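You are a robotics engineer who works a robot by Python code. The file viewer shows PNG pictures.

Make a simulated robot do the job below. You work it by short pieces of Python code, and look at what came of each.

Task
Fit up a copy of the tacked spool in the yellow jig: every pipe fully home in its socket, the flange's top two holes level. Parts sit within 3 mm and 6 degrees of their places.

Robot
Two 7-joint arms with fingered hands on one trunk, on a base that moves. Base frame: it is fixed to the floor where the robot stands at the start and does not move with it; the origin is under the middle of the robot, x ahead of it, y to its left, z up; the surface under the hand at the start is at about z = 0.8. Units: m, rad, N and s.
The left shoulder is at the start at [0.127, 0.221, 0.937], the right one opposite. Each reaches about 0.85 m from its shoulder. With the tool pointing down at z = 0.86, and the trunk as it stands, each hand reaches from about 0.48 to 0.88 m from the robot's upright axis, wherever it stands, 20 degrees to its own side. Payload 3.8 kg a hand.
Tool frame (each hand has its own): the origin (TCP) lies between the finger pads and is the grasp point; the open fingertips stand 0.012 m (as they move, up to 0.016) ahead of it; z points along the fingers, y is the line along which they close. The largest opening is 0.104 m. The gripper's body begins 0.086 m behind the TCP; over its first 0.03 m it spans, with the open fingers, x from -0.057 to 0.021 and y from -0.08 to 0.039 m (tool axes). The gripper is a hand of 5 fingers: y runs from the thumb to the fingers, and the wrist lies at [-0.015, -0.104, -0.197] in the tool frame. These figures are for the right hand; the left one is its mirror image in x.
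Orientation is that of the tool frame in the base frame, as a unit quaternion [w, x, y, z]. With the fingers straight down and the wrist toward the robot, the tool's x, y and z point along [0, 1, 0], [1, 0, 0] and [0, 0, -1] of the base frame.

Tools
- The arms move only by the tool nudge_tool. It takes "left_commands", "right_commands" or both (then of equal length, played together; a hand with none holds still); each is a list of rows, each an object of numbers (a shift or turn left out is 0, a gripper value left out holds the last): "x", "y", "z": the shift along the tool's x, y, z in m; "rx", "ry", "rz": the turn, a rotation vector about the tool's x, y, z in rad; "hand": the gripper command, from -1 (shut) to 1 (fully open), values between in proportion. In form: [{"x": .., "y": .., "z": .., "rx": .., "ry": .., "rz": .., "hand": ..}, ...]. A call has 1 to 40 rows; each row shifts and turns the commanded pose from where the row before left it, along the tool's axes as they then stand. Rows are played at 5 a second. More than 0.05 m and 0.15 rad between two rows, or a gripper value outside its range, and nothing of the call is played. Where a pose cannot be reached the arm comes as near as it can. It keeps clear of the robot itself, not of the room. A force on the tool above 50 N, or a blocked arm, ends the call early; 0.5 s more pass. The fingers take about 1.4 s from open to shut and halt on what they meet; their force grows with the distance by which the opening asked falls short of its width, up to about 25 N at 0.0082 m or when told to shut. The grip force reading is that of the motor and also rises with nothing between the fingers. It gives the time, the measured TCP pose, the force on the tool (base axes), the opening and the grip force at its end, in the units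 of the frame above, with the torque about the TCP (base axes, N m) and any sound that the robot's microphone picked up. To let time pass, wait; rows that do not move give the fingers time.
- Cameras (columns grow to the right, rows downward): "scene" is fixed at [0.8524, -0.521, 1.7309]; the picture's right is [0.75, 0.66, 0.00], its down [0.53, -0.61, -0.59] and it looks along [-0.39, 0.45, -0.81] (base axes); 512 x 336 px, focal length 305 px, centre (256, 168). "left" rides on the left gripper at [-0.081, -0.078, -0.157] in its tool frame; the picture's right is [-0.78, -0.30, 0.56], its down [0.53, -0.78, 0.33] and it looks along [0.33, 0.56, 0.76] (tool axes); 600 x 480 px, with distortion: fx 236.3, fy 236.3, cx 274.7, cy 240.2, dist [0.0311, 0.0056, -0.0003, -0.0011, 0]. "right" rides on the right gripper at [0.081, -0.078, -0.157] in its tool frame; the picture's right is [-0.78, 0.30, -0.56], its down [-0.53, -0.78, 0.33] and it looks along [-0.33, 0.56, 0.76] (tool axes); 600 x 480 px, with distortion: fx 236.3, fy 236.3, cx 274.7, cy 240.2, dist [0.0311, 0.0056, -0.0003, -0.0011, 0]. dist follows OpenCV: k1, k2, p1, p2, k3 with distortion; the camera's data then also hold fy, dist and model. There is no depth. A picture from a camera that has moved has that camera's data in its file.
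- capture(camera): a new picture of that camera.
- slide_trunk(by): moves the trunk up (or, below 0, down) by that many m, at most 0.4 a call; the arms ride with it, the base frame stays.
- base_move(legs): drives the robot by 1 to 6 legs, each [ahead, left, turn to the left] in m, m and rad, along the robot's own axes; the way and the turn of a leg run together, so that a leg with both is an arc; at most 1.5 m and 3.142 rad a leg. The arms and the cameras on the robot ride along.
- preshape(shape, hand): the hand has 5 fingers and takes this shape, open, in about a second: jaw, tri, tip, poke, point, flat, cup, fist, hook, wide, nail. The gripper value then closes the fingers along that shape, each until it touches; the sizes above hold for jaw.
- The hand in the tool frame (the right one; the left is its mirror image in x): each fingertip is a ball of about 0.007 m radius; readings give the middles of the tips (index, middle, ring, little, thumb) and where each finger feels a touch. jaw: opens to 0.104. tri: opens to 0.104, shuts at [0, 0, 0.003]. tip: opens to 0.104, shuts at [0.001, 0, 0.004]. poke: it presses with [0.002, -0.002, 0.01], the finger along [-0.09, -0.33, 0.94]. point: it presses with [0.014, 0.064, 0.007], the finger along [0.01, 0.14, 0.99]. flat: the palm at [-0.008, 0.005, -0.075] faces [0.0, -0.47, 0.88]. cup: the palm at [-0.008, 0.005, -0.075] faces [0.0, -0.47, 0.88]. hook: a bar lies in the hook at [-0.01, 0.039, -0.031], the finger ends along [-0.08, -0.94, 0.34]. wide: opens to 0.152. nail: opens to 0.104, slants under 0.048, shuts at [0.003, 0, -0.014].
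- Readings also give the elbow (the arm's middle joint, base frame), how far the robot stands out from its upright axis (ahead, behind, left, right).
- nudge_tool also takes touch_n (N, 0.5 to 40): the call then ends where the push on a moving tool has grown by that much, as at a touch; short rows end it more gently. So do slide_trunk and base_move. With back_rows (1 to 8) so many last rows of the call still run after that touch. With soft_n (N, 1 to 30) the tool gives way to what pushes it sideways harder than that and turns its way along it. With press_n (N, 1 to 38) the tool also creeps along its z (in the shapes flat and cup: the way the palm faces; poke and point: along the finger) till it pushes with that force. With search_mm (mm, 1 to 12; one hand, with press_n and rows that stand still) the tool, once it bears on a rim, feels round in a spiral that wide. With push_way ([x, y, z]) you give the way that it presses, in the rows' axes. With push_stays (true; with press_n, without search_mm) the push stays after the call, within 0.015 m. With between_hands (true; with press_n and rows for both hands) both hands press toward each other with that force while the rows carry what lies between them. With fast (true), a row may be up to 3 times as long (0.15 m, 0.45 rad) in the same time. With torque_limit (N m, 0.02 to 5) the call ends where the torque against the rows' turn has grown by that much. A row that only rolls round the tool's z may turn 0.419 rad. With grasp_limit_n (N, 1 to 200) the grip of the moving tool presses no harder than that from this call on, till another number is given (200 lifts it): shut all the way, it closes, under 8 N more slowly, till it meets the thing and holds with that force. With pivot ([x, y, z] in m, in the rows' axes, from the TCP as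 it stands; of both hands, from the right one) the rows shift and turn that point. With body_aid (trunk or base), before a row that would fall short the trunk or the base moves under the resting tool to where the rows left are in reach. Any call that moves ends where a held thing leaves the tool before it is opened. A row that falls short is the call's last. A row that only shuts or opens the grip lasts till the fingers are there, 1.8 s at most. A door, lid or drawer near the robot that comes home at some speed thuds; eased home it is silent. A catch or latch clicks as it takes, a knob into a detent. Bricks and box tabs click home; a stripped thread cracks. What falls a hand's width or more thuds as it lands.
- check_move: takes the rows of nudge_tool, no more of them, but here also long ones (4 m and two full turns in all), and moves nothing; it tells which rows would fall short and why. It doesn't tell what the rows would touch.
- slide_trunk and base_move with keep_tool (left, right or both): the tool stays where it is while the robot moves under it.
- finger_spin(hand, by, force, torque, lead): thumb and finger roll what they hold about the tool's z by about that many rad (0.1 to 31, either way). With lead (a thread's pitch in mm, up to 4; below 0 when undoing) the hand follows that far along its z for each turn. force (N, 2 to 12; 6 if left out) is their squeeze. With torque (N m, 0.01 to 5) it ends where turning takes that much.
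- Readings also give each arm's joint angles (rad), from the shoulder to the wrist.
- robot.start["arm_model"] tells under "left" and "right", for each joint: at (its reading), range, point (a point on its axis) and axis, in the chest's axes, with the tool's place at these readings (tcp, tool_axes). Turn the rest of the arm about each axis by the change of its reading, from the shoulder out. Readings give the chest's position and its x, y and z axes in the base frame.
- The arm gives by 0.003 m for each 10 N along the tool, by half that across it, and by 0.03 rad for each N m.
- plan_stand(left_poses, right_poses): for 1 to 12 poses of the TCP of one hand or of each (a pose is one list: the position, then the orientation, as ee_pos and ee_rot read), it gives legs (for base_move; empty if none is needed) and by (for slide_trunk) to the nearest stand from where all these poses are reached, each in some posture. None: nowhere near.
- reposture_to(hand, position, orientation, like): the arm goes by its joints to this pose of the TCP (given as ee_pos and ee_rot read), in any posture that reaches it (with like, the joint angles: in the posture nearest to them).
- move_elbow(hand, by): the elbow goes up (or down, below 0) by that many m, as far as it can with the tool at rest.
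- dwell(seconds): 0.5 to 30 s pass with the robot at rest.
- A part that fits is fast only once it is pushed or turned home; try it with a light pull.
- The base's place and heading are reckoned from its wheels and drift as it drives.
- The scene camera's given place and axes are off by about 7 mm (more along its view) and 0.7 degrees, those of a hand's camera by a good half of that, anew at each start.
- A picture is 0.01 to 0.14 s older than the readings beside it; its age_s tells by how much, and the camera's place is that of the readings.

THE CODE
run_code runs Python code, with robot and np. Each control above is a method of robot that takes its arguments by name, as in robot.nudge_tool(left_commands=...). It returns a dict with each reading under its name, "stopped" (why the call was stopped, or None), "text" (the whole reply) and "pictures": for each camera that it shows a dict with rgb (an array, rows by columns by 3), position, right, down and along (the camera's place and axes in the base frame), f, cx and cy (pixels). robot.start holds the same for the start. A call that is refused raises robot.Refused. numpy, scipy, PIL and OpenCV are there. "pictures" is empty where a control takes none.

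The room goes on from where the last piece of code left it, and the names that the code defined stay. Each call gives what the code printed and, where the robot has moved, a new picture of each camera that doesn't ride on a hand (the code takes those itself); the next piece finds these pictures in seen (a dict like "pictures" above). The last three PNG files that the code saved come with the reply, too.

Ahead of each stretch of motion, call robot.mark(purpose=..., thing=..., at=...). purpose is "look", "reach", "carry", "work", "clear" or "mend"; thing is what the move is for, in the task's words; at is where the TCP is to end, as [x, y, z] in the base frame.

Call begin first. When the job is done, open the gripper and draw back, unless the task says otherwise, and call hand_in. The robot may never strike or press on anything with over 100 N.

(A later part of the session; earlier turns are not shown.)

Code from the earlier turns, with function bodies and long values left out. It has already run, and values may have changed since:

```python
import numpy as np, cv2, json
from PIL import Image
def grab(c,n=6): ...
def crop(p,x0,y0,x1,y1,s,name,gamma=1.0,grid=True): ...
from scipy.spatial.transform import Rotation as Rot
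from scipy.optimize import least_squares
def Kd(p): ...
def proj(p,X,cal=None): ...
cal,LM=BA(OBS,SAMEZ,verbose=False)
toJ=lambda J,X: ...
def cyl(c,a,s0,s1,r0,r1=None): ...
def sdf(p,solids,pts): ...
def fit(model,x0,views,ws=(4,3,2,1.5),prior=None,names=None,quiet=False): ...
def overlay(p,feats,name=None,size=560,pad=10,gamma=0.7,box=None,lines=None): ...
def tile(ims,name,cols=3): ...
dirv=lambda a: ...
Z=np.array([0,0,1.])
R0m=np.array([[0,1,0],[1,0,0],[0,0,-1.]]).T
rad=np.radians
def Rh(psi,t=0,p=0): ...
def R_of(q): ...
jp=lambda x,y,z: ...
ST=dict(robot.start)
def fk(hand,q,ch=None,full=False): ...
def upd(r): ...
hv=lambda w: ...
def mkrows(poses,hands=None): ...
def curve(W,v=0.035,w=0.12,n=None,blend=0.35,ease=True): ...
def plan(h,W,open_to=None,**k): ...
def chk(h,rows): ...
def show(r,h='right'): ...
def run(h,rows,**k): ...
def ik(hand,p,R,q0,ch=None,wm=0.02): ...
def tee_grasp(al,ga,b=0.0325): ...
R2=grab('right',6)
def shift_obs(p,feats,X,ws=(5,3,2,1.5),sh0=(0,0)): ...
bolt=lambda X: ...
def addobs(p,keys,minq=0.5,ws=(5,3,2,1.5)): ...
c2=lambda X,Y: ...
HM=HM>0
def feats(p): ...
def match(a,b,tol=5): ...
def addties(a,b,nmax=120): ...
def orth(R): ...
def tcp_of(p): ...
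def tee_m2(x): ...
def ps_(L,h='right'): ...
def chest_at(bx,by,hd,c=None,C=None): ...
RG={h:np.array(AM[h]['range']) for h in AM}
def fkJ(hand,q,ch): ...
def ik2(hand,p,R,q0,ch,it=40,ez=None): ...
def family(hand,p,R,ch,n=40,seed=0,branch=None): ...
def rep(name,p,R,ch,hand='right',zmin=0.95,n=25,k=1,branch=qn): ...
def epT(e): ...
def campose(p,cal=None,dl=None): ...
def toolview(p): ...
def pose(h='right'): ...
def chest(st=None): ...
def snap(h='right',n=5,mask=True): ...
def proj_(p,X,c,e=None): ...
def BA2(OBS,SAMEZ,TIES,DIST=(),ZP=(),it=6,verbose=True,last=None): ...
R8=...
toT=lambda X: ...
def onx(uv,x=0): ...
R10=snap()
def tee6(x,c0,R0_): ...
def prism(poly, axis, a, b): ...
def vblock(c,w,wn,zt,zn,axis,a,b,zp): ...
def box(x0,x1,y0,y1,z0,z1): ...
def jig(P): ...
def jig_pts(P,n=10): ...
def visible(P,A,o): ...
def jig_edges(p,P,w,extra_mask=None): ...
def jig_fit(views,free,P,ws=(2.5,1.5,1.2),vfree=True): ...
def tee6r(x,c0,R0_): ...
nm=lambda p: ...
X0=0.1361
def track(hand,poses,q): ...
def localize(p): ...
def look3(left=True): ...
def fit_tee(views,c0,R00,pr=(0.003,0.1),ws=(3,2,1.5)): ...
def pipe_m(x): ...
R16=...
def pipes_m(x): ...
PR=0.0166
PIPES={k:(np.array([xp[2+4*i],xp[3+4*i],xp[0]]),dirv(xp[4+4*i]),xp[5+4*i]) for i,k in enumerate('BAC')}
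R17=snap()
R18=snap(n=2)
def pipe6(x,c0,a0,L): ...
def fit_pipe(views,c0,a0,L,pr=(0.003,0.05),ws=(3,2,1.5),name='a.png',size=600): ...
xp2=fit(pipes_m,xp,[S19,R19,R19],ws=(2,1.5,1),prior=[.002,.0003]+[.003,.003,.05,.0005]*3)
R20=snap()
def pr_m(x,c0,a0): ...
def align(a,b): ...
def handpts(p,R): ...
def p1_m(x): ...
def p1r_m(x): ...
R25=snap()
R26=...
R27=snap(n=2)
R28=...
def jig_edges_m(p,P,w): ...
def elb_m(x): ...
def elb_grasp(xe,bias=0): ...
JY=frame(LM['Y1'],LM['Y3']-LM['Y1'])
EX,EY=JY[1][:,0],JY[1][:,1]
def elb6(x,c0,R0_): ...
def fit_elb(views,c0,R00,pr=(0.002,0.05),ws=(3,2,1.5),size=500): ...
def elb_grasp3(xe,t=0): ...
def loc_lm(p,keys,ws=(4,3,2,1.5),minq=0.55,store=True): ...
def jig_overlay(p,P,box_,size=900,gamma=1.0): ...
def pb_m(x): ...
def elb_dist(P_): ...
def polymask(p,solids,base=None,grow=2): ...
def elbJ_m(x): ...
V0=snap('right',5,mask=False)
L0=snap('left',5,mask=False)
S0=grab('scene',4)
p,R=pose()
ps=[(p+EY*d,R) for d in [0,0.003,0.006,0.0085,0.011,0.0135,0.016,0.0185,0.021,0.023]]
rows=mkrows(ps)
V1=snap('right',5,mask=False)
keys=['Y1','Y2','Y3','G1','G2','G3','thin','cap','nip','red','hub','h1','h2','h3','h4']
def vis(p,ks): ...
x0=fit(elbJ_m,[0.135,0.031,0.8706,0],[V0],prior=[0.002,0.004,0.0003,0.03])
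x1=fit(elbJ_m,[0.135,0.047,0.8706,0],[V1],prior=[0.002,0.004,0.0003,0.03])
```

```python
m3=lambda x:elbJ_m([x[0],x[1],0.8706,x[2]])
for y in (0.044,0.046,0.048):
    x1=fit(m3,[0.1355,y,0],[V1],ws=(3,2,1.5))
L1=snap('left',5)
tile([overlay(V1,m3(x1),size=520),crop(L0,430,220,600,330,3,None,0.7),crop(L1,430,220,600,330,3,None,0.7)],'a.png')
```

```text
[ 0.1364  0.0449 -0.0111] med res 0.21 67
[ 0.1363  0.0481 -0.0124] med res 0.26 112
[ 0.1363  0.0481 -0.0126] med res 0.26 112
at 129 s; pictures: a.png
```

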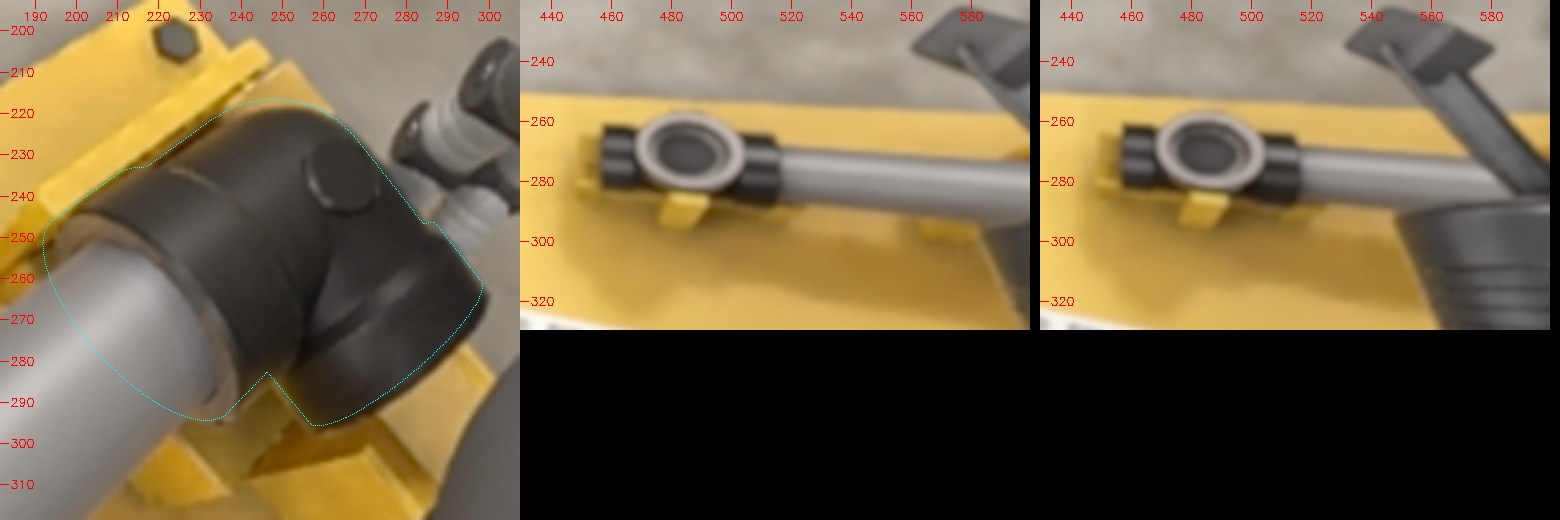

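```python
p,R=pose()
robot.mark(purpose='work',thing='press the elbow home',at=list(map(float,p+EY*0.004)))
rows=mkrows([(p+EY*d,R) for d in [0,0.0015,0.003,0.0045,0.006]])
r=run('right',rows,touch_n=6)
V2=snap('right',5,mask=False); loc_lm(V2,vis(V2,keys),store=False); V2['mask']=HM
x2=fit(m3,[0.1355,0.047,0],[V2],ws=(3,2,1.5))
x2b=fit(elbJ_m,[0.135,0.047,0.8706,0],[V2],prior=[0.002,0.004,0.0003,0.03])
L2=snap('left',5)
tile([overlay(V2,m3(x2),size=520),crop(V1,160,170,340,350,3,None,0.7),crop(V2,160,170,340,350,3,None,0.7)],'a.png')
```

```text
t 130.2 stop: None | right [0.4493 0.0366 0.8747] J [0.1003 0.0593 0.8747] open 0.0667 grip 0.1 F [-0.6, -5.9, -0.4] M [-0.03, -0.01, -0.12] q [2.588, 0.419, -2.494, 2.084, 2.002, -1.501, 3.002]
    right_touch: [[0.0108, 0.0384, 0.0046], -, -, -, -]
    right joints allow a turn about the tool's z of: [0.0, -1.047]
loc [ 0.0003  0.0008 -0.0003 -0.0015 -0.0021  0.0012] [('Y2', [0.3, -0.1]), ('G1', [-0.8, -0.8]), ('thin', [0.1, 0.3]), ('cap', [0.2, 0.1]), ('nip', [0.5, -0.2]), ('hub', [0.2, 0.1]), ('h1', [-0.1, 0.5]), ('h2', [-0.3, 0.4]), ('h4', [-0.3, 0.2])]
[ 0.1344  0.0471 -0.0543] med res 0.33 109
[ 0.1366  0.0506  0.8735 -0.0001] med res 0.3 127
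at 130 s; pictures: scene, a.png
```

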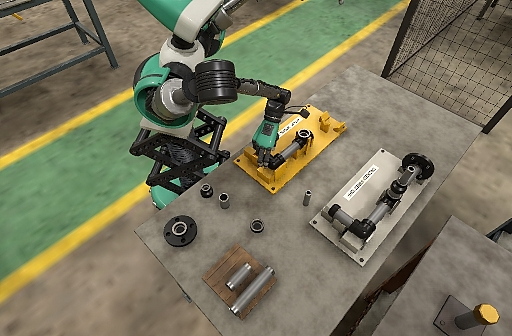

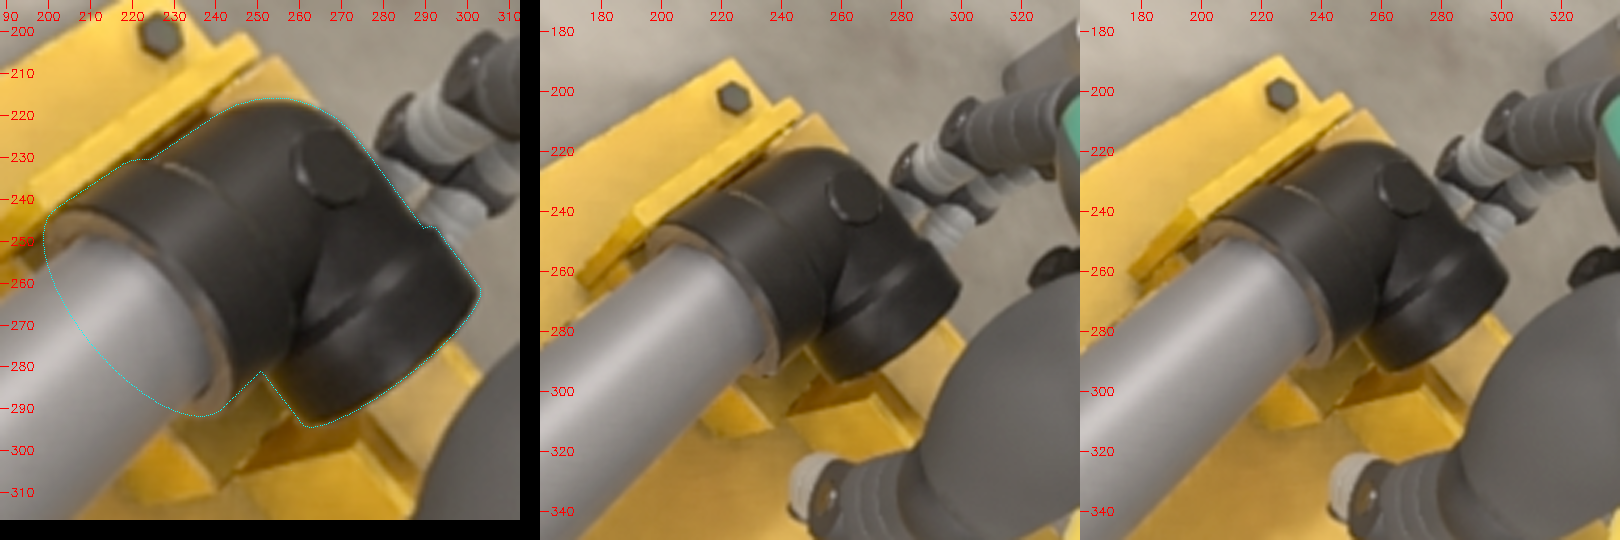

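```python
def eul(R):
    M=R@R0m.T
    y=R[:,1]; 
    f=lambda a:Rot.from_matrix(Rh(*a).T@R).as_rotvec()
    s=least_squares(f,[np.degrees(np.arctan2(y[1],y[0])),0,0]); return np.round(s.x,1)
vs=[(k,v) for k,v in globals().items() if isinstance(v,dict) and 'st' in v and v.get('cam')=='right']
for k,v in sorted(vs,key=lambda a:a[1]['st']['t']):
    s=v['st']; print(k,s['t'],s['right_ee_pos'],eul(R_of(s['right_ee_rot'])),s['right_opening'],s['right_gripper_force'],s.get('right_ft_force'))
print(xp2, PIPES if 'PIPES' in globals() else None)
print(RG['right'])
```

```text
Traceback (most recent call last):
  File "code93", line 8, in <module>
    for k,v in sorted(vs,key=lambda a:a[1]['st']['t']):
               ~~~~~~^^^^^^^^^^^^^^^^^^^^^^^^^^^^^^^^^
  File "code93", line 8, in <lambda>
    for k,v in sorted(vs,key=lambda a:a[1]['st']['t']):
                                      ~~~~~~~~~~^^^^^
KeyError: 't'
at 130 s; pictures: none, as the robot has not moved
```

```python
for k,v in sorted(vs,key=lambda a:a[1]['st'].get('t',0)):
    s=v['st']
    if 'right_ee_pos' in s: print(k,s.get('t'),s['right_ee_pos'],eul(R_of(s['right_ee_rot'])),s.get('right_opening'),s.get('right_gripper_force'),s.get('right_ft_force'))
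print(xp2, PIPES if 'PIPES' in globals() else None)
print(RG['right'])
```

```text
R0 0.0 [0.3918, -0.3385, 1.1146] [-0.  -0.1 -0.1] 0.1038 0.0 [0.2, 0.7, 0.1]
R2 3.4 [0.6273, -0.3239, 0.9892] [ 4.3 18.8 -5.7] 0.0664 0.0 [0.1, 0.3, -0.1]
R3 6.2 [0.8264, -0.3066, 0.8879] [ 10.4  34.5 -13.2] 0.0664 0.2 [-0.3, -0.5, -0.1]
TV 6.2 [0.8264, -0.3066, 0.8879] [ 10.4  34.5 -13.2] 0.0664 0.2 [-0.3, -0.5, -0.1]
R4 7.7 [0.8377, -0.2803, 0.8216] [ 10.5  34.2 -13.4] 0.0664 0.0 [-0.6, 0.4, 0.1]
R5 10.0 [0.8374, -0.2803, 0.821] [ 10.4  34.  -13.3] 0.0269 25.1 [1.1, -0.5, -0.9]
R6 22.0 [0.6463, -0.58, 0.9577] [-47.8 -25.1   0.1] 0.0987 0.0 [-0.3, -0.5, -0.5]
R7 24.1 [0.8572, -0.1516, 0.9568] [-16.1 -25.1   0.1] 0.0987 0.0 [0.4, -0.9, 0.0]
R8 25.9 [0.8498, -0.1732, 0.8358] [-16.  -24.8  -0.1] 0.0987 0.1 [-0.4, -0.1, 0.8]
TV8 25.9 [0.8498, -0.1732, 0.8358] [-16.  -24.8  -0.1] 0.0987 0.1 [-0.4, -0.1, 0.8]
R9 28.2 [0.8514, -0.1764, 0.8264] [-16.4 -25.1   0.3] 0.0595 13.0 [-0.8, 0.6, 0.3]
R10 29.6 [0.8406, -0.1753, 0.9084] [-16.5 -25.1   0.2] 0.0603 13.4 [-0.4, 0.0, -4.3]
R11 35.3 [0.4967, 0.1786, 0.9586] [81.4 65.9  6.3] 0.0556 19.8 [-0.2, -0.3, -4.8]
R12 36.8 [0.4977, 0.1789, 0.92] [77.8 78.1  7.5] 0.0556 19.7 [0.0, 0.4, -4.5]
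R13 37.9 [0.4976, 0.1789, 0.92] [77.8 78.1  7.5] 0.0554 20.2 [0.1, 0.0, -5.2]
R14 42.7 [0.4979, 0.1799, 0.8767] [78.2 79.6  6.1] 0.0551 20.1 [-0.1, 0.1, 0.4]
R15 46.8 [0.5269, 0.1662, 0.9768] [81.6 61.6  2.9] 0.0952 0.0 [-1.0, 0.1, 1.1]
R16 51.0 [0.5806, -0.3322, 0.88] [-2.1 -0.   0.2] 0.0458 0.0 [0.6, 0.5, -0.2]
R17 52.5 [0.5784, -0.3322, 0.8346] [-2.1  0.  -0.5] 0.0449 0.1 [-4.4, 1.4, 6.9]
R18 54.2 [0.5806, -0.3321, 0.8347] [-2.1  0.3 -0.4] 0.0325 13.8 [-0.6, -0.5, 5.1]
R19 55.4 [0.5813, -0.3324, 0.8729] [-2.1  0.3  0. ] 0.0087 0.0 [-0.1, -0.5, -1.2]
R20 58.1 [0.5787, -0.3332, 0.8283] [ -2.   -0.  -12.9] 0.0418 0.1 [-0.6, -0.8, 2.6]
R21 62.1 [0.5805, -0.3321, 0.8779] [ -2.   -0.  -13.2] 0.0112 16.1 [0.7, -0.5, -3.0]
R22 65.2 [0.5892, -0.2813, 0.8467] [ 16.6 -24.1  -0.4] 0.0058 16.0 [0.3, -0.7, -3.1]
R21n 66.9 [0.5814, -0.2796, 0.8297] [ 26.  -32.2   7.4] 0.0059 16.3 [0.4, 0.3, -0.1]
R23 66.9 [0.5814, -0.2796, 0.8297] [ 26.  -32.2   7.4] 0.0059 16.3 [0.4, 0.3, -0.1]
R24 70.0 [0.578, -0.2808, 0.8348] [ 26.4 -31.6   7.7] 0.0567 0.1 [0.1, -0.7, -1.2]
R25 72.3 [0.5721, -0.3101, 0.8769] [  7.1  -0.1 -11.3] 0.0464 0.0 [0.3, -0.4, -0.4]
R26 76.5 [0.5842, -0.3114, 0.8316] [  7.5   0.  -11.1] 0.0293 7.2 [-0.9, -0.4, 0.1]
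R27 78.1 [0.5843, -0.31, 0.8458] [  7.5   0.  -11.1] 0.0288 10.4 [0.3, 0.9, -1.7]
R28 83.0 [0.4859, 0.0868, 0.8957] [-4.  -0.1  0.4] 0.0272 7.8 [-0.5, 0.5, -2.7]
R29 85.8 [0.4885, 0.0854, 0.8718] [-3.5 -0.5 -3.6] 0.0276 6.6 [0.5, 0.1, -1.9]
R30 88.7 [0.4898, 0.1041, 0.8721] [-3.7 -0.7 -3.6] 0.0281 10.9 [0.3, -5.4, -1.7]
R31 89.8 [0.4898, 0.1043, 0.8724] [-3.8 -0.7 -3.6] 0.0281 11.3 [0.5, -7.0, -1.6]
R32 90.9 [0.4906, 0.1079, 0.871] [-3.7 -0.8 -3.7] 0.0281 10.8 [0.2, -7.4, -1.8]
R33 94.8 [0.6164, -0.071, 0.8776] [-58.7  -0.2   0.2] 0.0746 0.1 [0.3, -0.4, -0.1]
R34 97.5 [0.618, -0.0731, 0.8217] [-59.5   0.    0.1] 0.0715 0.0 [1.1, -0.7, -0.1]
R35 101.1 [0.6186, -0.075, 0.841] [-59.5   0.    0.1] 0.0428 0.7 [2.1, -0.4, 1.5]
R36 103.2 [0.6178, -0.0755, 0.8404] [-59.5   0.    0.1] 0.073 0.1 [0.3, 0.1, 1.1]
R37 108.6 [0.6084, -0.0802, 0.8799] [124.2  -0.2   0.2] 0.0666 0.0 [0.0, -0.3, 0.7]
R38 111.5 [0.6081, -0.0794, 0.8212] [123.7   0.3  -0.2] 0.0638 0.0 [-0.2, -0.6, -0.3]
R39 112.9 [0.6071, -0.0808, 0.8234] [123.6   0.5  -0. ] 0.0446 10.5 [-1.0, 0.0, 0.0]
R40 114.2 [0.6092, -0.082, 0.8395] [123.7   0.5  -0.3] 0.0462 13.1 [-0.2, 0.1, -3.2]
R41 120.4 [0.4774, 0.0078, 0.9012] [-49.9  -0.8  -1.9] 0.0456 11.7 [-0.3, 0.9, -3.2]
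R42 123.3 [0.4778, 0.0067, 0.8732] [-50.5  -1.2  -1.7] 0.0467 14.1 [-0.4, -0.5, -2.3]
v 126.6 [0.4476, 0.0087, 0.8756] [-74.    0.3   0.2] 0.0655 0.0 [-0.3, -0.1, -0.3]
R43 126.6 [0.4476, 0.0087, 0.8756] [-74.    0.3   0.2] 0.0655 0.0 [-0.3, -0.1, -0.3]
V0 126.6 [0.4476, 0.0087, 0.8756] [-74.    0.3   0.2] 0.0655 0.0 [-0.3, -0.1, -0.3]
V1 128.9 [0.4491, 0.0306, 0.8741] [-73.9   0.1   0.2] 0.066 0.0 [0.0, -1.1, -1.2]
V 128.9 [0.4491, 0.0306, 0.8741] [-73.9   0.1   0.2] 0.066 0.0 [0.0, -1.1, -1.2]
V2 130.2 [0.4492, 0.0341, 0.8747] [-74.3   0.1   0.1] 0.0667 0.1 [-0.6, -5.9, -0.4]
[ 0.8307  0.0165  0.5863 -0.3353  1.5459  0.1112  0.6416 -0.3375  1.5514  0.0807  0.6961 -0.3403  1.5428  0.1555] {'B': (array([ 0.5859, -0.3371,  0.83  ]), array([0.0266, 0.9996, 0.    ]), np.float64(0.11307396642227706)), 'A': (array([ 0.6401, -0.3381,  0.83  ]), array([0.0295, 0.9996, 0.    ]), np.float64(0.08242618067582003)), 'C': (array([ 0.6952, -0.3406,  0.83  ]), array([0.0293, 0.9996, 0.    ]), np.float64(0.15597694678801707))}
[[-1.1519  2.9671]
 [-0.4014  2.5656]
 [-2.5656  2.5656]
 [ 0.0349  2.5133]
 [-2.8623  2.8623]
 [-2.0071  2.0071]
 [-3.002   3.002 ]]
at 130 s; pictures: none, as the robot has not moved
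```

```python
tile([crop(R16,100,150,400,450,2.2,None,0.7),crop(R27,100,150,400,450,2.2,None,0.7),crop(R20,100,150,400,450,2.2,None,0.7),crop(R2,120,180,420,480,2.2,None,0.7)],'a.png',2)
crop(V2,200,0,360,140,5,'b.png',0.7)
for v in (R16,R17,R18,R20,R25,R26,R27,R28,R10,R8): print(v['st']['right_opening'],v['st'].get('right_shape'),v['st']['right_fingertips'],v['st'].get('right_touch'))
```

```text
0.0458 tri [[0.0092, 0.0293, 0.0042], [-0.0083, 0.029, 0.0045], [-0.0251, -0.0074, -0.0544], [-0.0361, -0.0078, -0.0614], [0.0, -0.0309, 0.0027]] [[0.0083, 0.0414, -0.0153], [-0.0115, 0.0446, -0.0119], None, None, [0.0012, -0.035, -0.0187]]
0.0449 tri [[0.0092, 0.0293, 0.0042], [-0.0082, 0.0272, 0.0032], [-0.0251, -0.0074, -0.0544], [-0.0361, -0.0078, -0.0614], [0.0, -0.0309, 0.0027]] [None, [-0.0077, 0.047, -0.0025], None, None, None]
0.0325 tri [[0.0079, 0.0225, 0.0032], [-0.0086, 0.0235, 0.0028], [-0.0253, -0.0079, -0.0631], [-0.0357, -0.0076, -0.0677], [0.0004, -0.0204, 0.0022]] [[0.0087, 0.0189, 0.0037], [-0.0091, 0.0183, 0.003], None, None, [0.0, -0.0144, 0.0041]]
0.0418 tri [[0.0096, 0.0299, 0.0044], [-0.0076, 0.0289, 0.0038], [-0.0247, -0.0066, -0.0556], [-0.0353, -0.0083, -0.0618], [-0.0001, -0.0304, 0.0028]] [None, None, None, None, [0.0004, -0.0285, 0.0104]]
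0.0464 tri [[0.0093, 0.0305, 0.0038], [-0.0087, 0.03, 0.0042], [-0.0254, -0.0072, -0.055], [-0.0368, -0.0082, -0.0616], [0.0003, -0.0311, 0.0031]] [[0.0082, 0.0194, -0.025], [-0.0106, 0.0066, -0.0015], [-0.0237, 0.0036, -0.0385], None, [-0.0023, -0.0093, -0.0195]]
0.0293 tri [[0.0079, 0.022, 0.0031], [-0.0087, 0.0217, 0.0036], [-0.0251, -0.0067, -0.0645], [-0.0362, -0.0069, -0.0687], [0.0012, -0.0207, 0.0028]] [[0.0075, 0.0174, 0.0028], [-0.0088, 0.017, 0.0029], None, None, [0.0009, -0.0158, 0.0019]]
0.0288 tri [[0.0079, 0.022, 0.0031], [-0.0087, 0.0217, 0.0036], [-0.0256, -0.0048, -0.0647], [-0.0367, -0.0063, -0.0695], [0.0012, -0.0207, 0.0028]] [[0.0079, 0.0167, 0.0033], [-0.0087, 0.0179, 0.0027], None, None, [0.0001, -0.0159, 0.0018]]
0.0272 tri [[0.0079, 0.022, 0.0031], [-0.0088, 0.0219, 0.0042], [-0.0256, -0.0048, -0.0647], [-0.0367, -0.0063, -0.0695], [0.0012, -0.0207, 0.0028]] [[0.0073, 0.017, 0.0038], [-0.0084, 0.0166, 0.0028], None, None, [0.0013, -0.0157, 0.0023]]
0.0603 tri [[0.0094, 0.0416, 0.0035], [-0.0088, 0.0359, 0.0035], [-0.0254, -0.0047, -0.0653], [-0.0372, -0.0067, -0.0699], [0.0, -0.0354, 0.003]] [[0.0105, 0.0421, -0.0166], [-0.0125, 0.0408, -0.005], None, None, [0.0009, -0.0351, -0.0134]]
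0.0987 tri [[0.0083, 0.0596, 0.0037], [-0.0089, 0.0596, 0.0038], [-0.0247, -0.007, -0.0544], [-0.0358, -0.0078, -0.0625], [0.0004, -0.06, 0.0008]] None
at 130 s; pictures: a.png, b.png
```

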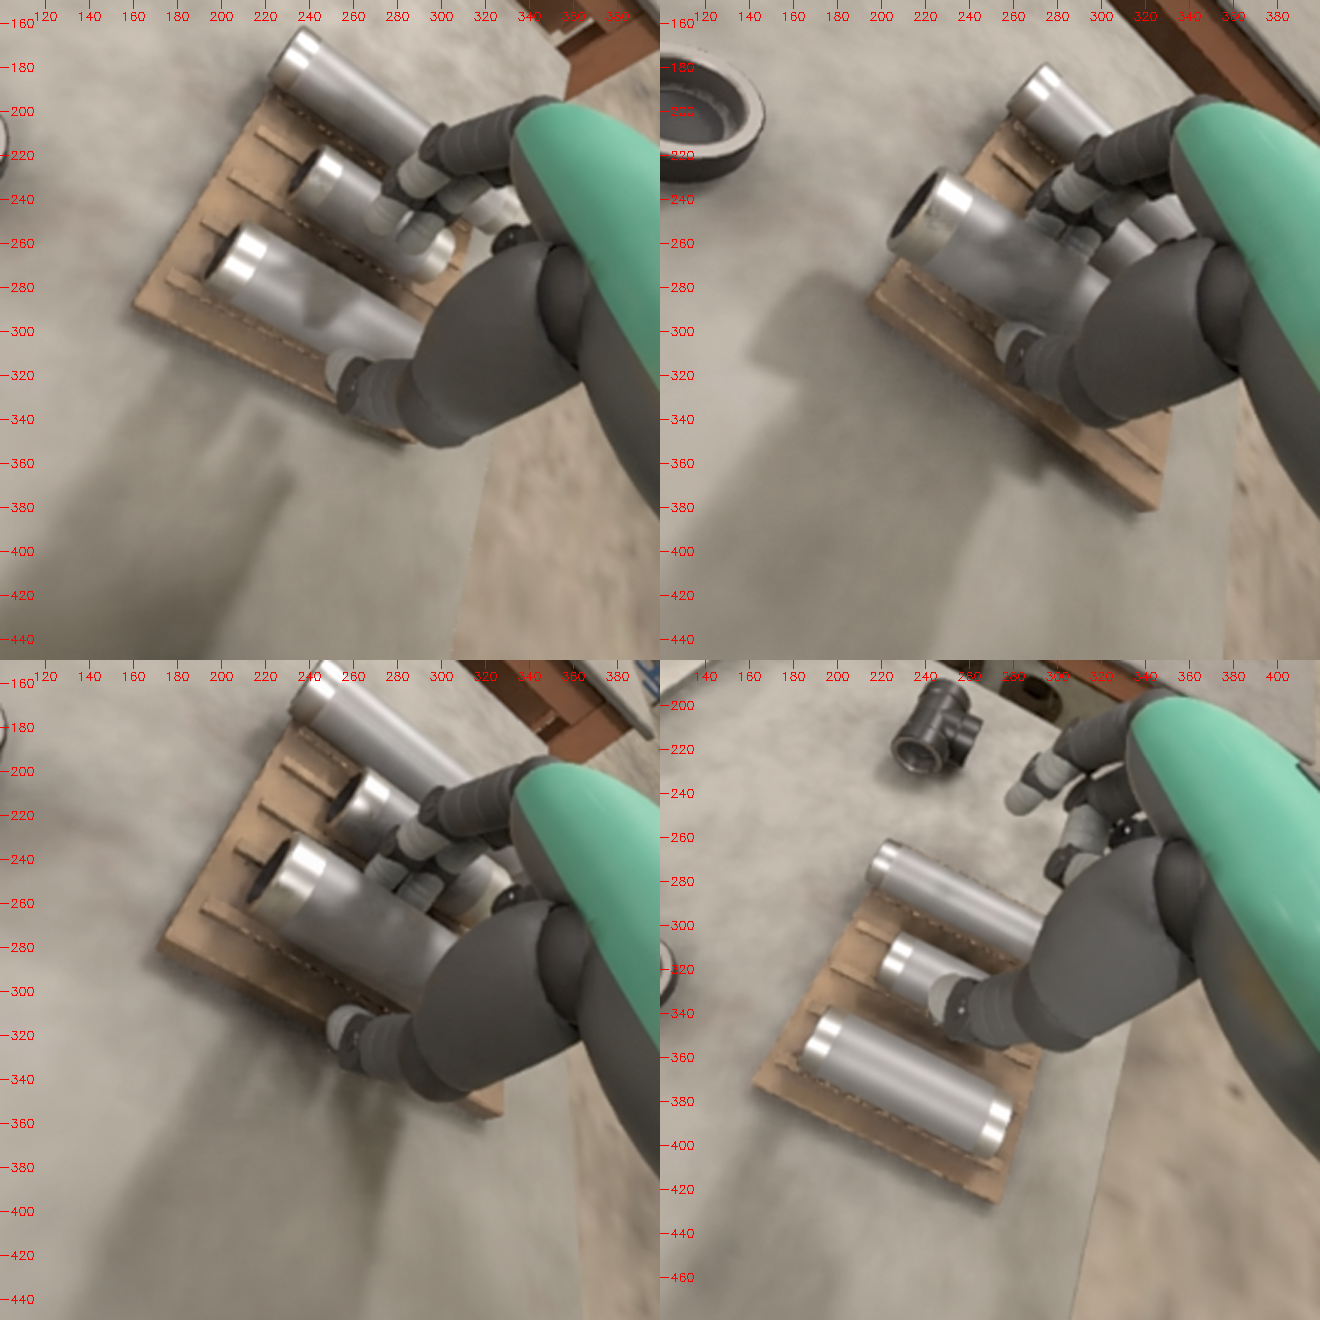

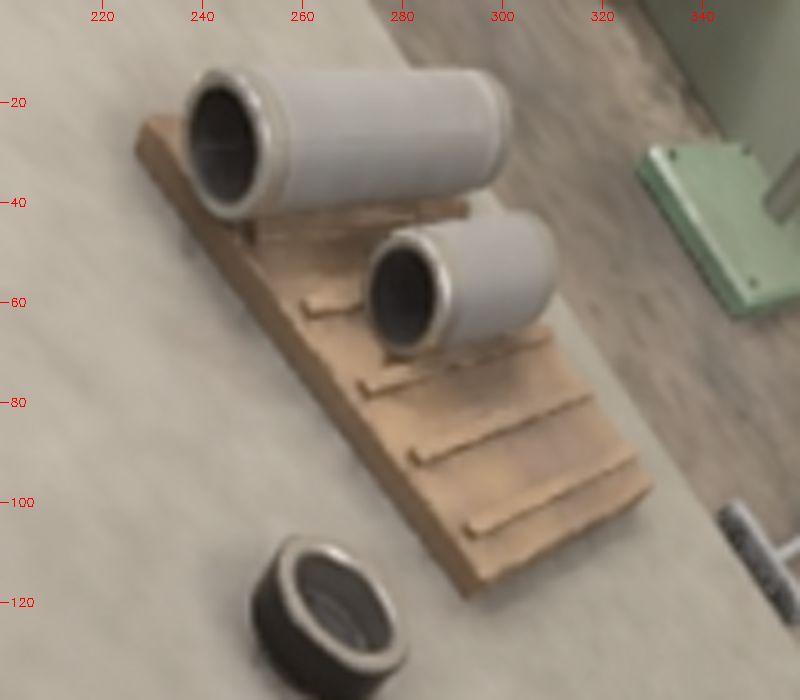

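```python
p,R=pose()
cC=np.array([0.6956,-0.3404,0.8295]); RC=Rh(-1.6,0,16)
pre=cC-RC[:,2]*0.05+np.array([0.002,0,0])
W=[(p-EY*0.008+Z*0.008,R),(p-EY*0.015+Z*0.075,Rh(-70,0,0)),(np.array([0.58,-0.16,0.97]),Rh(-35,0,6)),(pre-RC[:,2]*0.035,Rh(-4,0,15)),(pre,RC)]
ps=curve([pose()]+W,v=0.035,w=0.11)
n=len(ps)-1; hs=[None if i<5 else hv(0.042) for i in range(n)]
rows=mkrows(ps,hs); c=chk('right',rows)
if 'every row' in c['text']:
    robot.mark(purpose='clear',thing='elbow',at=list(map(float,ps[5][0])))
    robot.mark(purpose='reach',thing='long pipe',at=list(map(float,cC)))
    r=run('right',rows)
    V3=snap('right',5,mask=False); Image.fromarray(V3['rgb']).save('r.png')
```

```text
CHECK 19 every row is in reach
right fingertips at the last pose, as now bent (base frame): [[0.75, -0.335, 0.862], [0.746, -0.352, 0.863], [0.717, -0.367, 0.932], [0.718, -0.378, 0.939], [0.669, -0.34, 0.886]]
t 134.4 stop: None | right [ 0.7134 -0.3386  0.8766] J [ 0.389  -0.2974  0.8766] open 0.0426 grip 0.0 F [0.5, 0.6, 1.5] M [0.01, 0.03, 0.01] q [2.416, 1.66, -2.128, 1.304, 1.405, -1.276, 0.258]
    right joints allow a turn about the tool's z of: [1.92, -1.047]
at 134 s; pictures: scene, r.png
```

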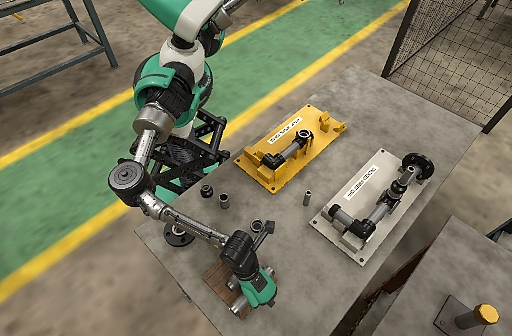

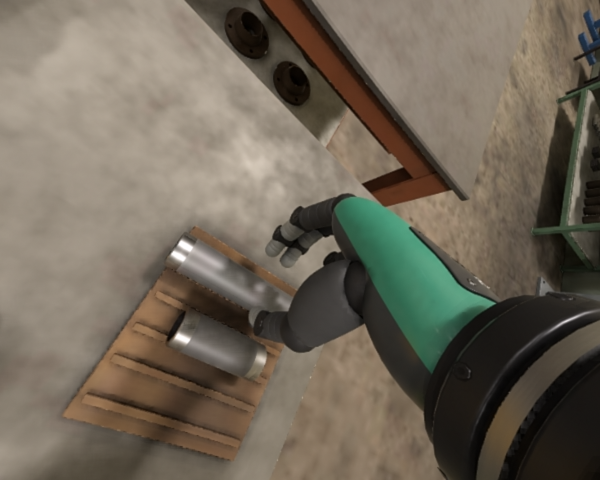

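```python
V3['mask']=HM
cC1,aC1=fit_pipe([V3,V2],PIPES['C'][0],PIPES['C'][1],0.156,name='a.png',size=500); print(cC1,aC1)
cA1,aA1=fit_pipe([V3,V2],PIPES['A'][0]+[0.004,0,0],PIPES['A'][1],0.0815,name='b.png',size=500); print(cA1,aA1)
for nm_,c0,a0,L in (('C',cC1,aC1,0.156),('A',cA1,aA1,0.0815)):
    m=lambda x:[([cyl([x[0],x[1],0.8295],dirv(x[2]),-L/2,L/2,PR)],0)]
    fit(m,[c0[0],c0[1],1.543],[V3],ws=(2,1.5))
```

```text
[ 0.6976 -0.34    0.827 ] [0.0224 0.9995 0.0201]
[ 0.6476 -0.3373  0.8294] [0.008  0.9996 0.0254]
[ 0.6974 -0.3397  1.5472] med res 0.28 115
[ 0.6482 -0.3371  1.5795] med res 0.29 65
at 134 s; pictures: a.png, b.png
```

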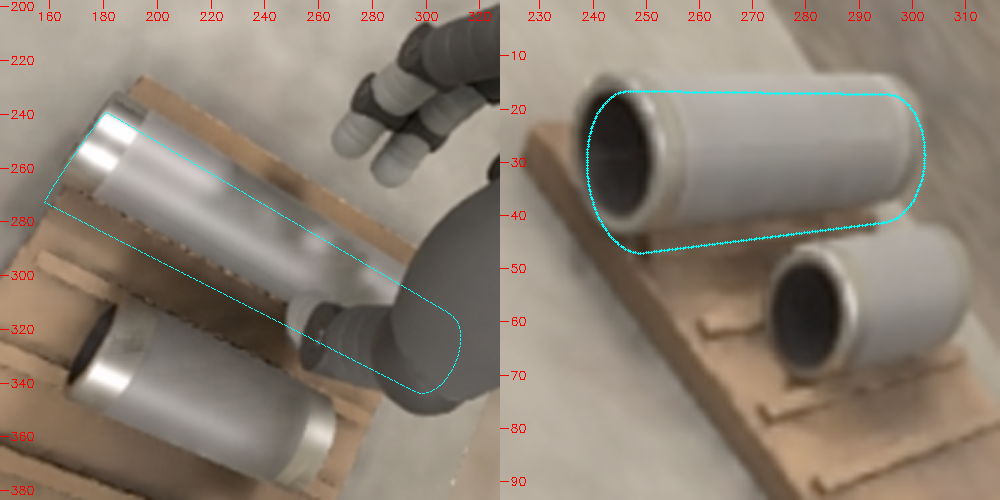

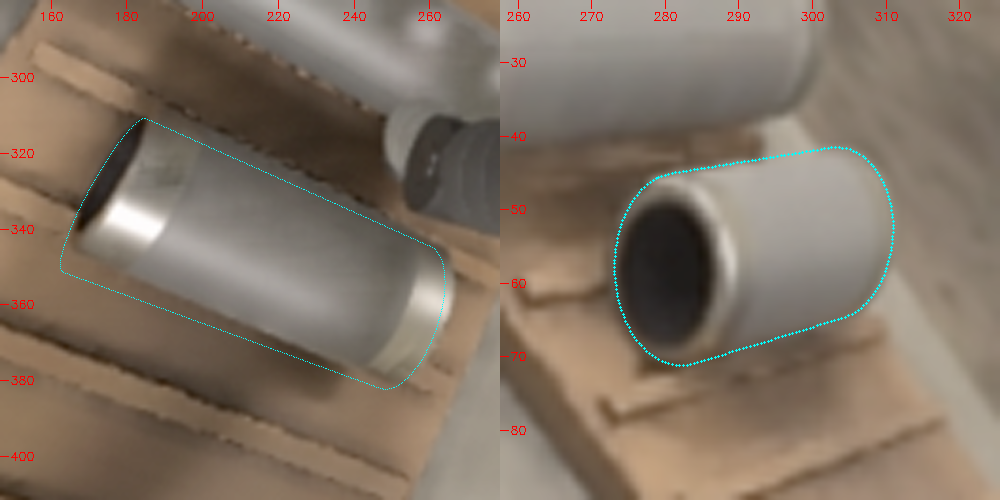

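```python
V3b=snap('right',10,mask=False)
crop(V3b,140,215,300,395,6,'a.png',0.6)
S3=grab('scene',6)
tile([crop(S0,190,230,290,330,6,None,0.8),crop(S3,190,230,290,330,6,None,0.8)],'b.png')
```

```text
at 134 s; pictures: a.png, b.png
```

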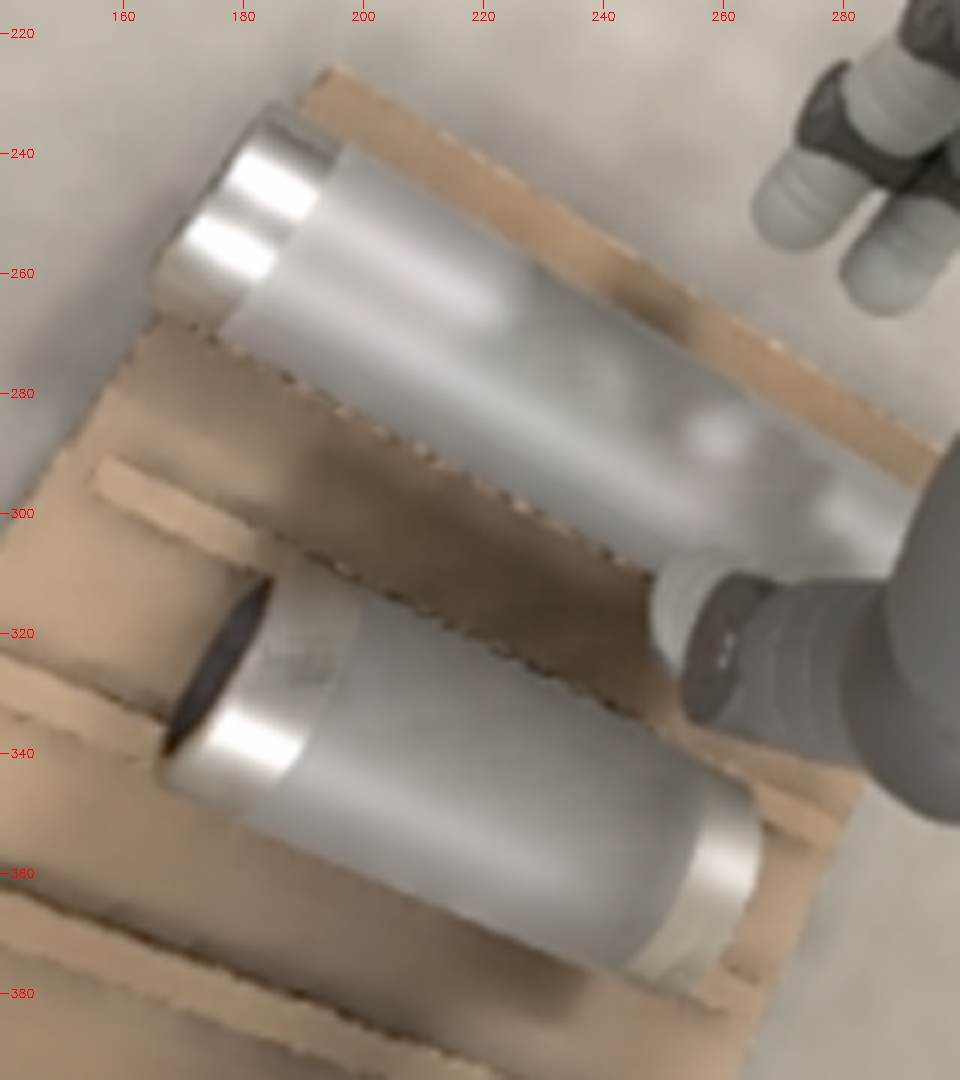

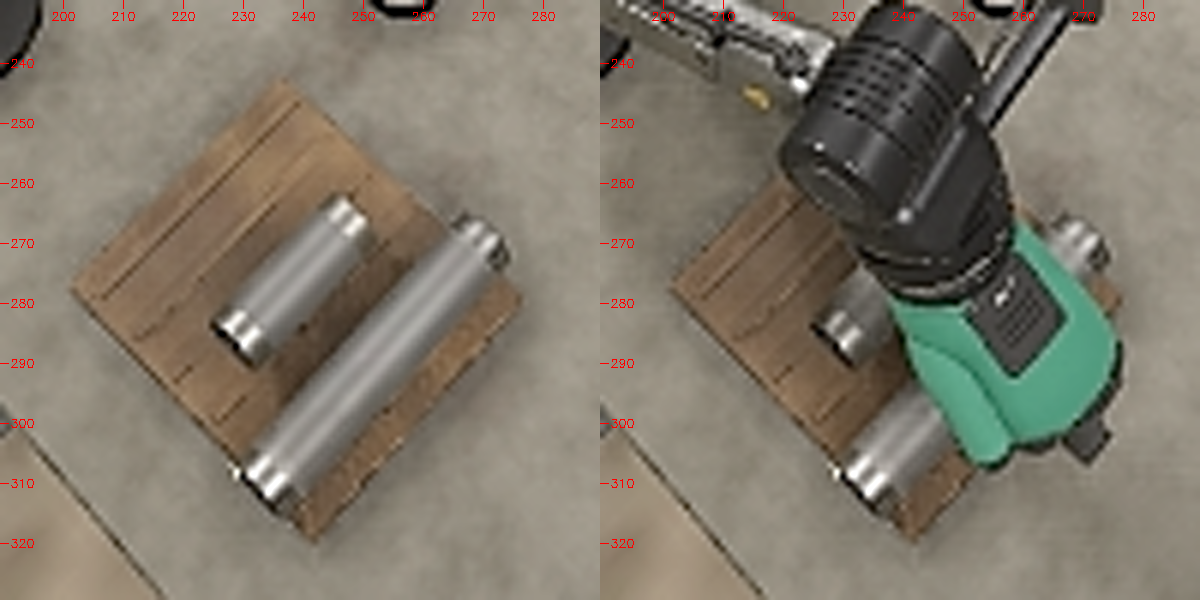

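```python
V3b['mask']=HM
def pm(L): return lambda x:[([cyl([x[0],x[1],x[3]],dirv(x[2]),-L/2,L/2,PR)],0)]
def manual(L,x0,pts,p):
    f=lambda x:np.r_[sdf(p,pm(L)(x)[0][0],np.array(pts,float)),(x[3]-0.829)/0.002]
    s=least_squares(f,x0,x_scale=1e-3); print(s.x,np.round(s.fun,1)); return s.x
xC=manual(0.156,[0.705,-0.34,1.543,0.829],[(197,238),(240,263),(290,295),(176,270),(210,290),(245,309),(175,244.5)],V3b)
xA=manual(0.0815,[0.652,-0.337,1.543,0.829],[(200,314),(245,337),(180,351),(240,376),(266,355),(260,373),(174,322)],V3b)
xC=fit(pm(0.156),xC,[V3b,V2,S0],ws=(1.5,1.2)); xA=fit(pm(0.0815),xA,[V3b,V2,S0],ws=(1.5,1.2))
tile([overlay(v,pm(0.156)(xC)+pm(0.0815)(xA),size=520) for v in (V3b,V2,S0)],'a.png')
```

```text
[ 0.7049 -0.3387  1.5336  0.8296] [-0.4  1.1  0.2 -0.4  0.7  0.6  0.   0.3]
[ 0.6502 -0.3378  1.5371  0.8293] [-1.  -1.6 -1.1 -1.2  0.6  0.8  1.1  0.2]
[ 0.7052 -0.34    1.5371  0.8279] med res 0.35 394
[ 0.6502 -0.3374  1.5321  0.8283] med res 0.29 275
at 134 s; pictures: a.png
```

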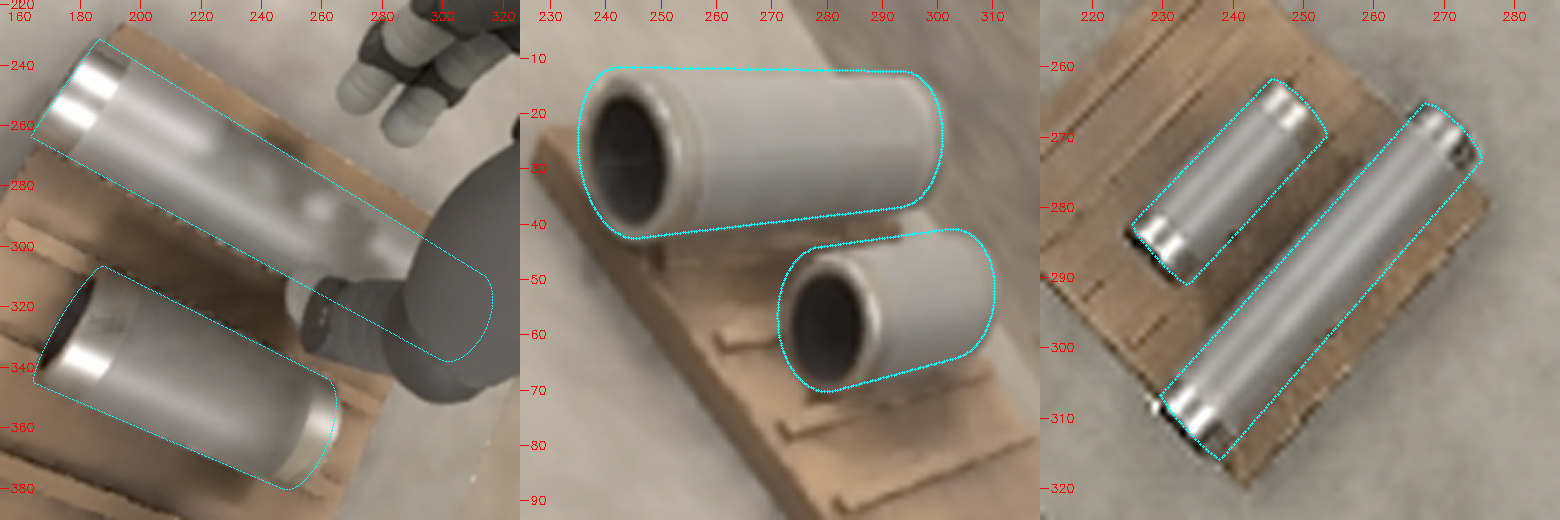

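```python
cC=np.array([0.7063,-0.3395,0.8293]); RC=Rh(-2.0,0,15)
robot.mark(purpose='reach',thing='long pipe',at=list(map(float,cC)))
rows=plan('right',[(cC,RC)],v=0.008)
r=run('right',rows,touch_n=5)
V4=snap('right',4,mask=False)
tile([overlay(V4,pm(0.156)(xC)+pm(0.0815)(xA),size=700,box=(170,180,370,380))],'a.png')
```

```text
t 136.9 stop: None | right [ 0.7057 -0.3368  0.8304] J [ 0.3812 -0.2961  0.8304] open 0.0426 grip 0.1 F [0.5, 0.2, -0.3] M [-0.01, 0.01, -0.02] q [2.34, 1.702, -2.173, 1.354, 1.398, -1.148, 0.305]
    right joints allow a turn about the tool's z of: [1.92, -1.047]
at 137 s; pictures: scene, a.png
```

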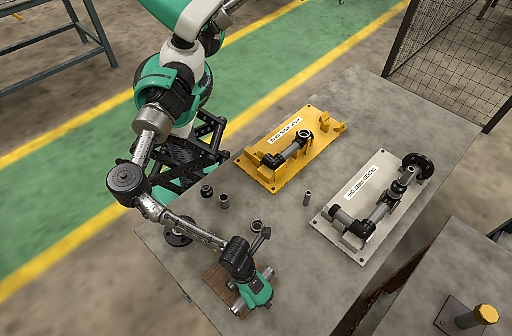

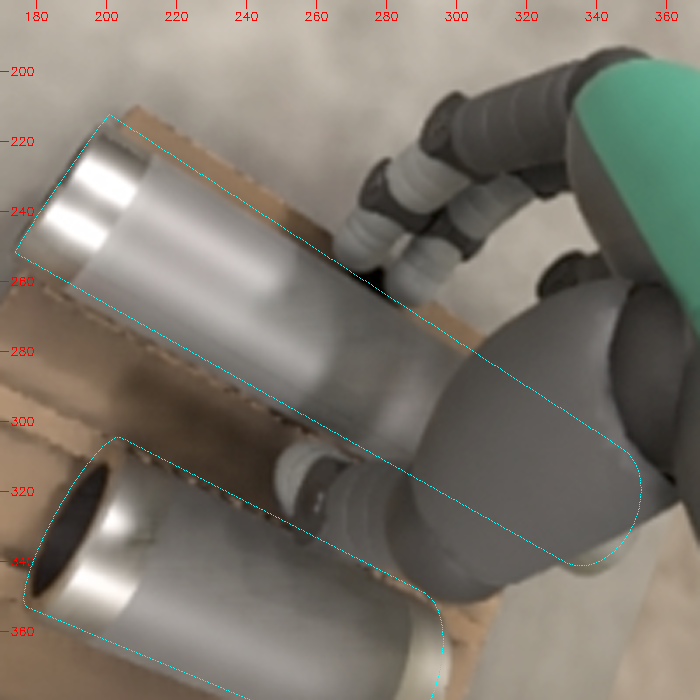

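```python
V4['mask']=HM
x4=fit(pm(0.156),xC+[-0.002,0.001,0,0],[V4],ws=(3,2,1.5),prior=[0.01,0.01,0.02,0.0002])
p,R=tcp_of(V4); print(p,'pipe centre in tool',R.T@(np.array([x4[0],x4[1],x4[3]])-p))
overlay(V4,pm(0.156)(x4),'a.png',size=900,box=(165,195,365,375))
```

```text
[ 0.7035 -0.3391  1.5431  0.829 ] med res 0.12 222
[ 0.7062 -0.3371  0.8315] pipe centre in tool [-0.0021 -0.0018  0.0031]
at 137 s; pictures: a.png
```

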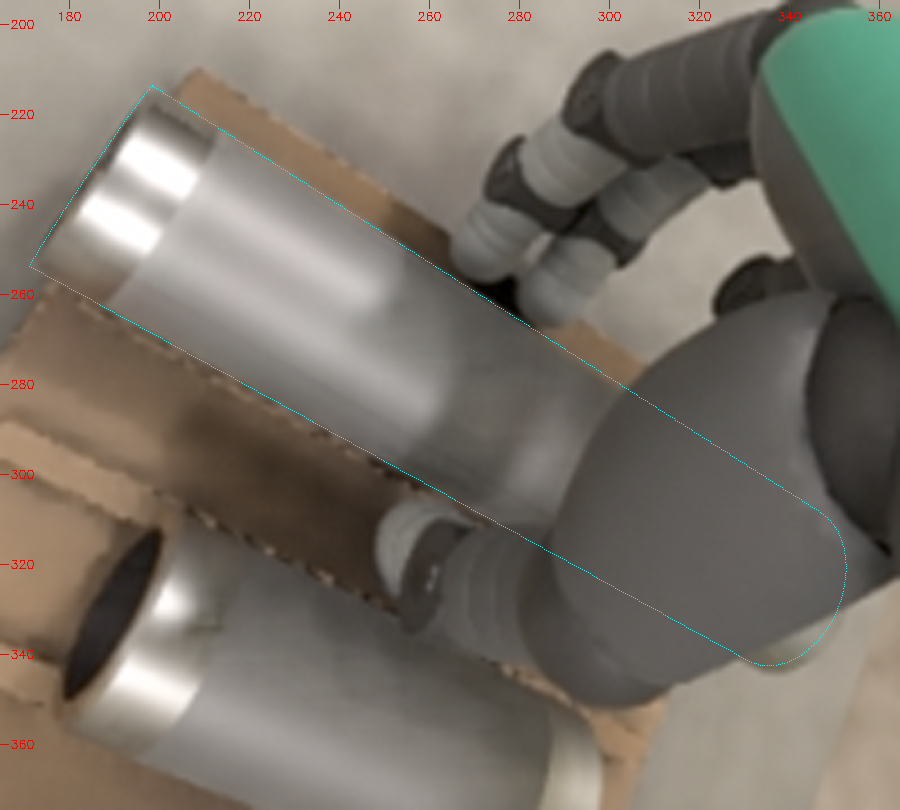

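```python
rows=[dict(x=-0.0013,y=-0.0006,z=0.0015,rx=-rad(2),hand=hv(0.038)),dict(x=-0.0012,y=-0.0005,z=0.0015,rx=-rad(2),hand=hv(0.036)),dict(hand=hv(0.027))]
r=run('right',rows)
print(r['right_fingertips'])
V5=snap('right',3,mask=False); V5['mask']=HM
x5=fit(pm(0.156),x4,[V5],ws=(3,2,1.5),prior=[0.01,0.01,0.02,0.0002])
p,R=tcp_of(V5); print(p,'pipe centre in tool',R.T@(np.array([x5[0],x5[1],x5[3]])-p))
overlay(V5,pm(0.156)(x5),'a.png',size=700,box=(165,195,365,375))
```

```text
t 139.3 stop: None | right [ 0.7036 -0.3394  0.8298] J [ 0.3793 -0.2988  0.8298] open 0.0296 grip 7.7 F [0.4, 0.2, 2.2] M [-0.01, -0.06, -0.05] q [2.335, 1.78, -2.145, 1.44, 1.323, -1.094, 0.333]
    right_touch: [[0.0088, 0.0171, 0.0026], [-0.0073, 0.0181, 0.0065], -, -, [0.0005, -0.0157, 0.0016]]
    right joints allow a turn about the tool's z of: [2.094, -1.222]
[[0.0092, 0.0222, 0.0038], [-0.0081, 0.0218, 0.0027], [-0.0257, -0.0054, -0.0649], [-0.0373, -0.0047, -0.0707], [0.0009, -0.0216, 0.0037]]
[ 0.7043 -0.3402  1.5352  0.8284] med res 0.1 227
[ 0.7047 -0.3389  0.8283] pipe centre in tool [-0.0013 -0.0004 -0.0001]
at 139 s; pictures: scene, a.png
```

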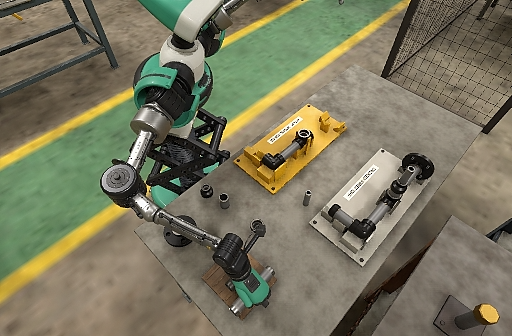

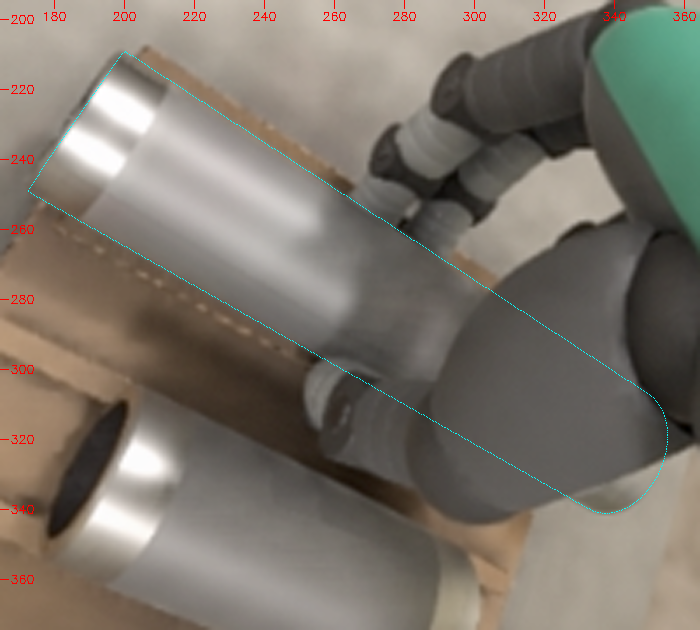

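```python
p,R=pose()
robot.mark(purpose='carry',thing='long pipe',at=list(map(float,jp(X0,0.3305,0.8705))))
ps=[(p+Z*d,R) for d in [0,0.0015,0.004,0.008,0.013,0.018]]
rows=mkrows(ps,[hv(0.0245)]*5)
r=run('right',rows)
V6=snap('right',3,mask=False); V6['mask']=HM
p,R=tcp_of(V6)
c6,a6=fit_pipe([V6],p+R@[-0.0013,-0.0004,0.001],R[:,0],0.156,pr=(0.002,0.1),size=700); print(R.T@(c6-p),R.T@a6)
```

```text
t 140.8 stop: None | right [ 0.7038 -0.3402  0.8429] J [ 0.3795 -0.2996  0.8429] open 0.0283 grip 11.1 F [0.6, -0.5, -3.3] M [0.02, -0.03, 0.03] q [2.337, 1.782, -2.1, 1.445, 1.321, -1.145, 0.325]
    right_touch: [[0.0088, 0.0168, 0.0029], [-0.0081, 0.0169, 0.0027], -, -, [-0.0003, -0.0149, 0.0021]]
    right joints allow a turn about the tool's z of: [2.094, -1.222]
[-0.0013  0.0011  0.0012] [ 0.9999 -0.0061 -0.0104]
at 141 s; pictures: scene, a.png
```

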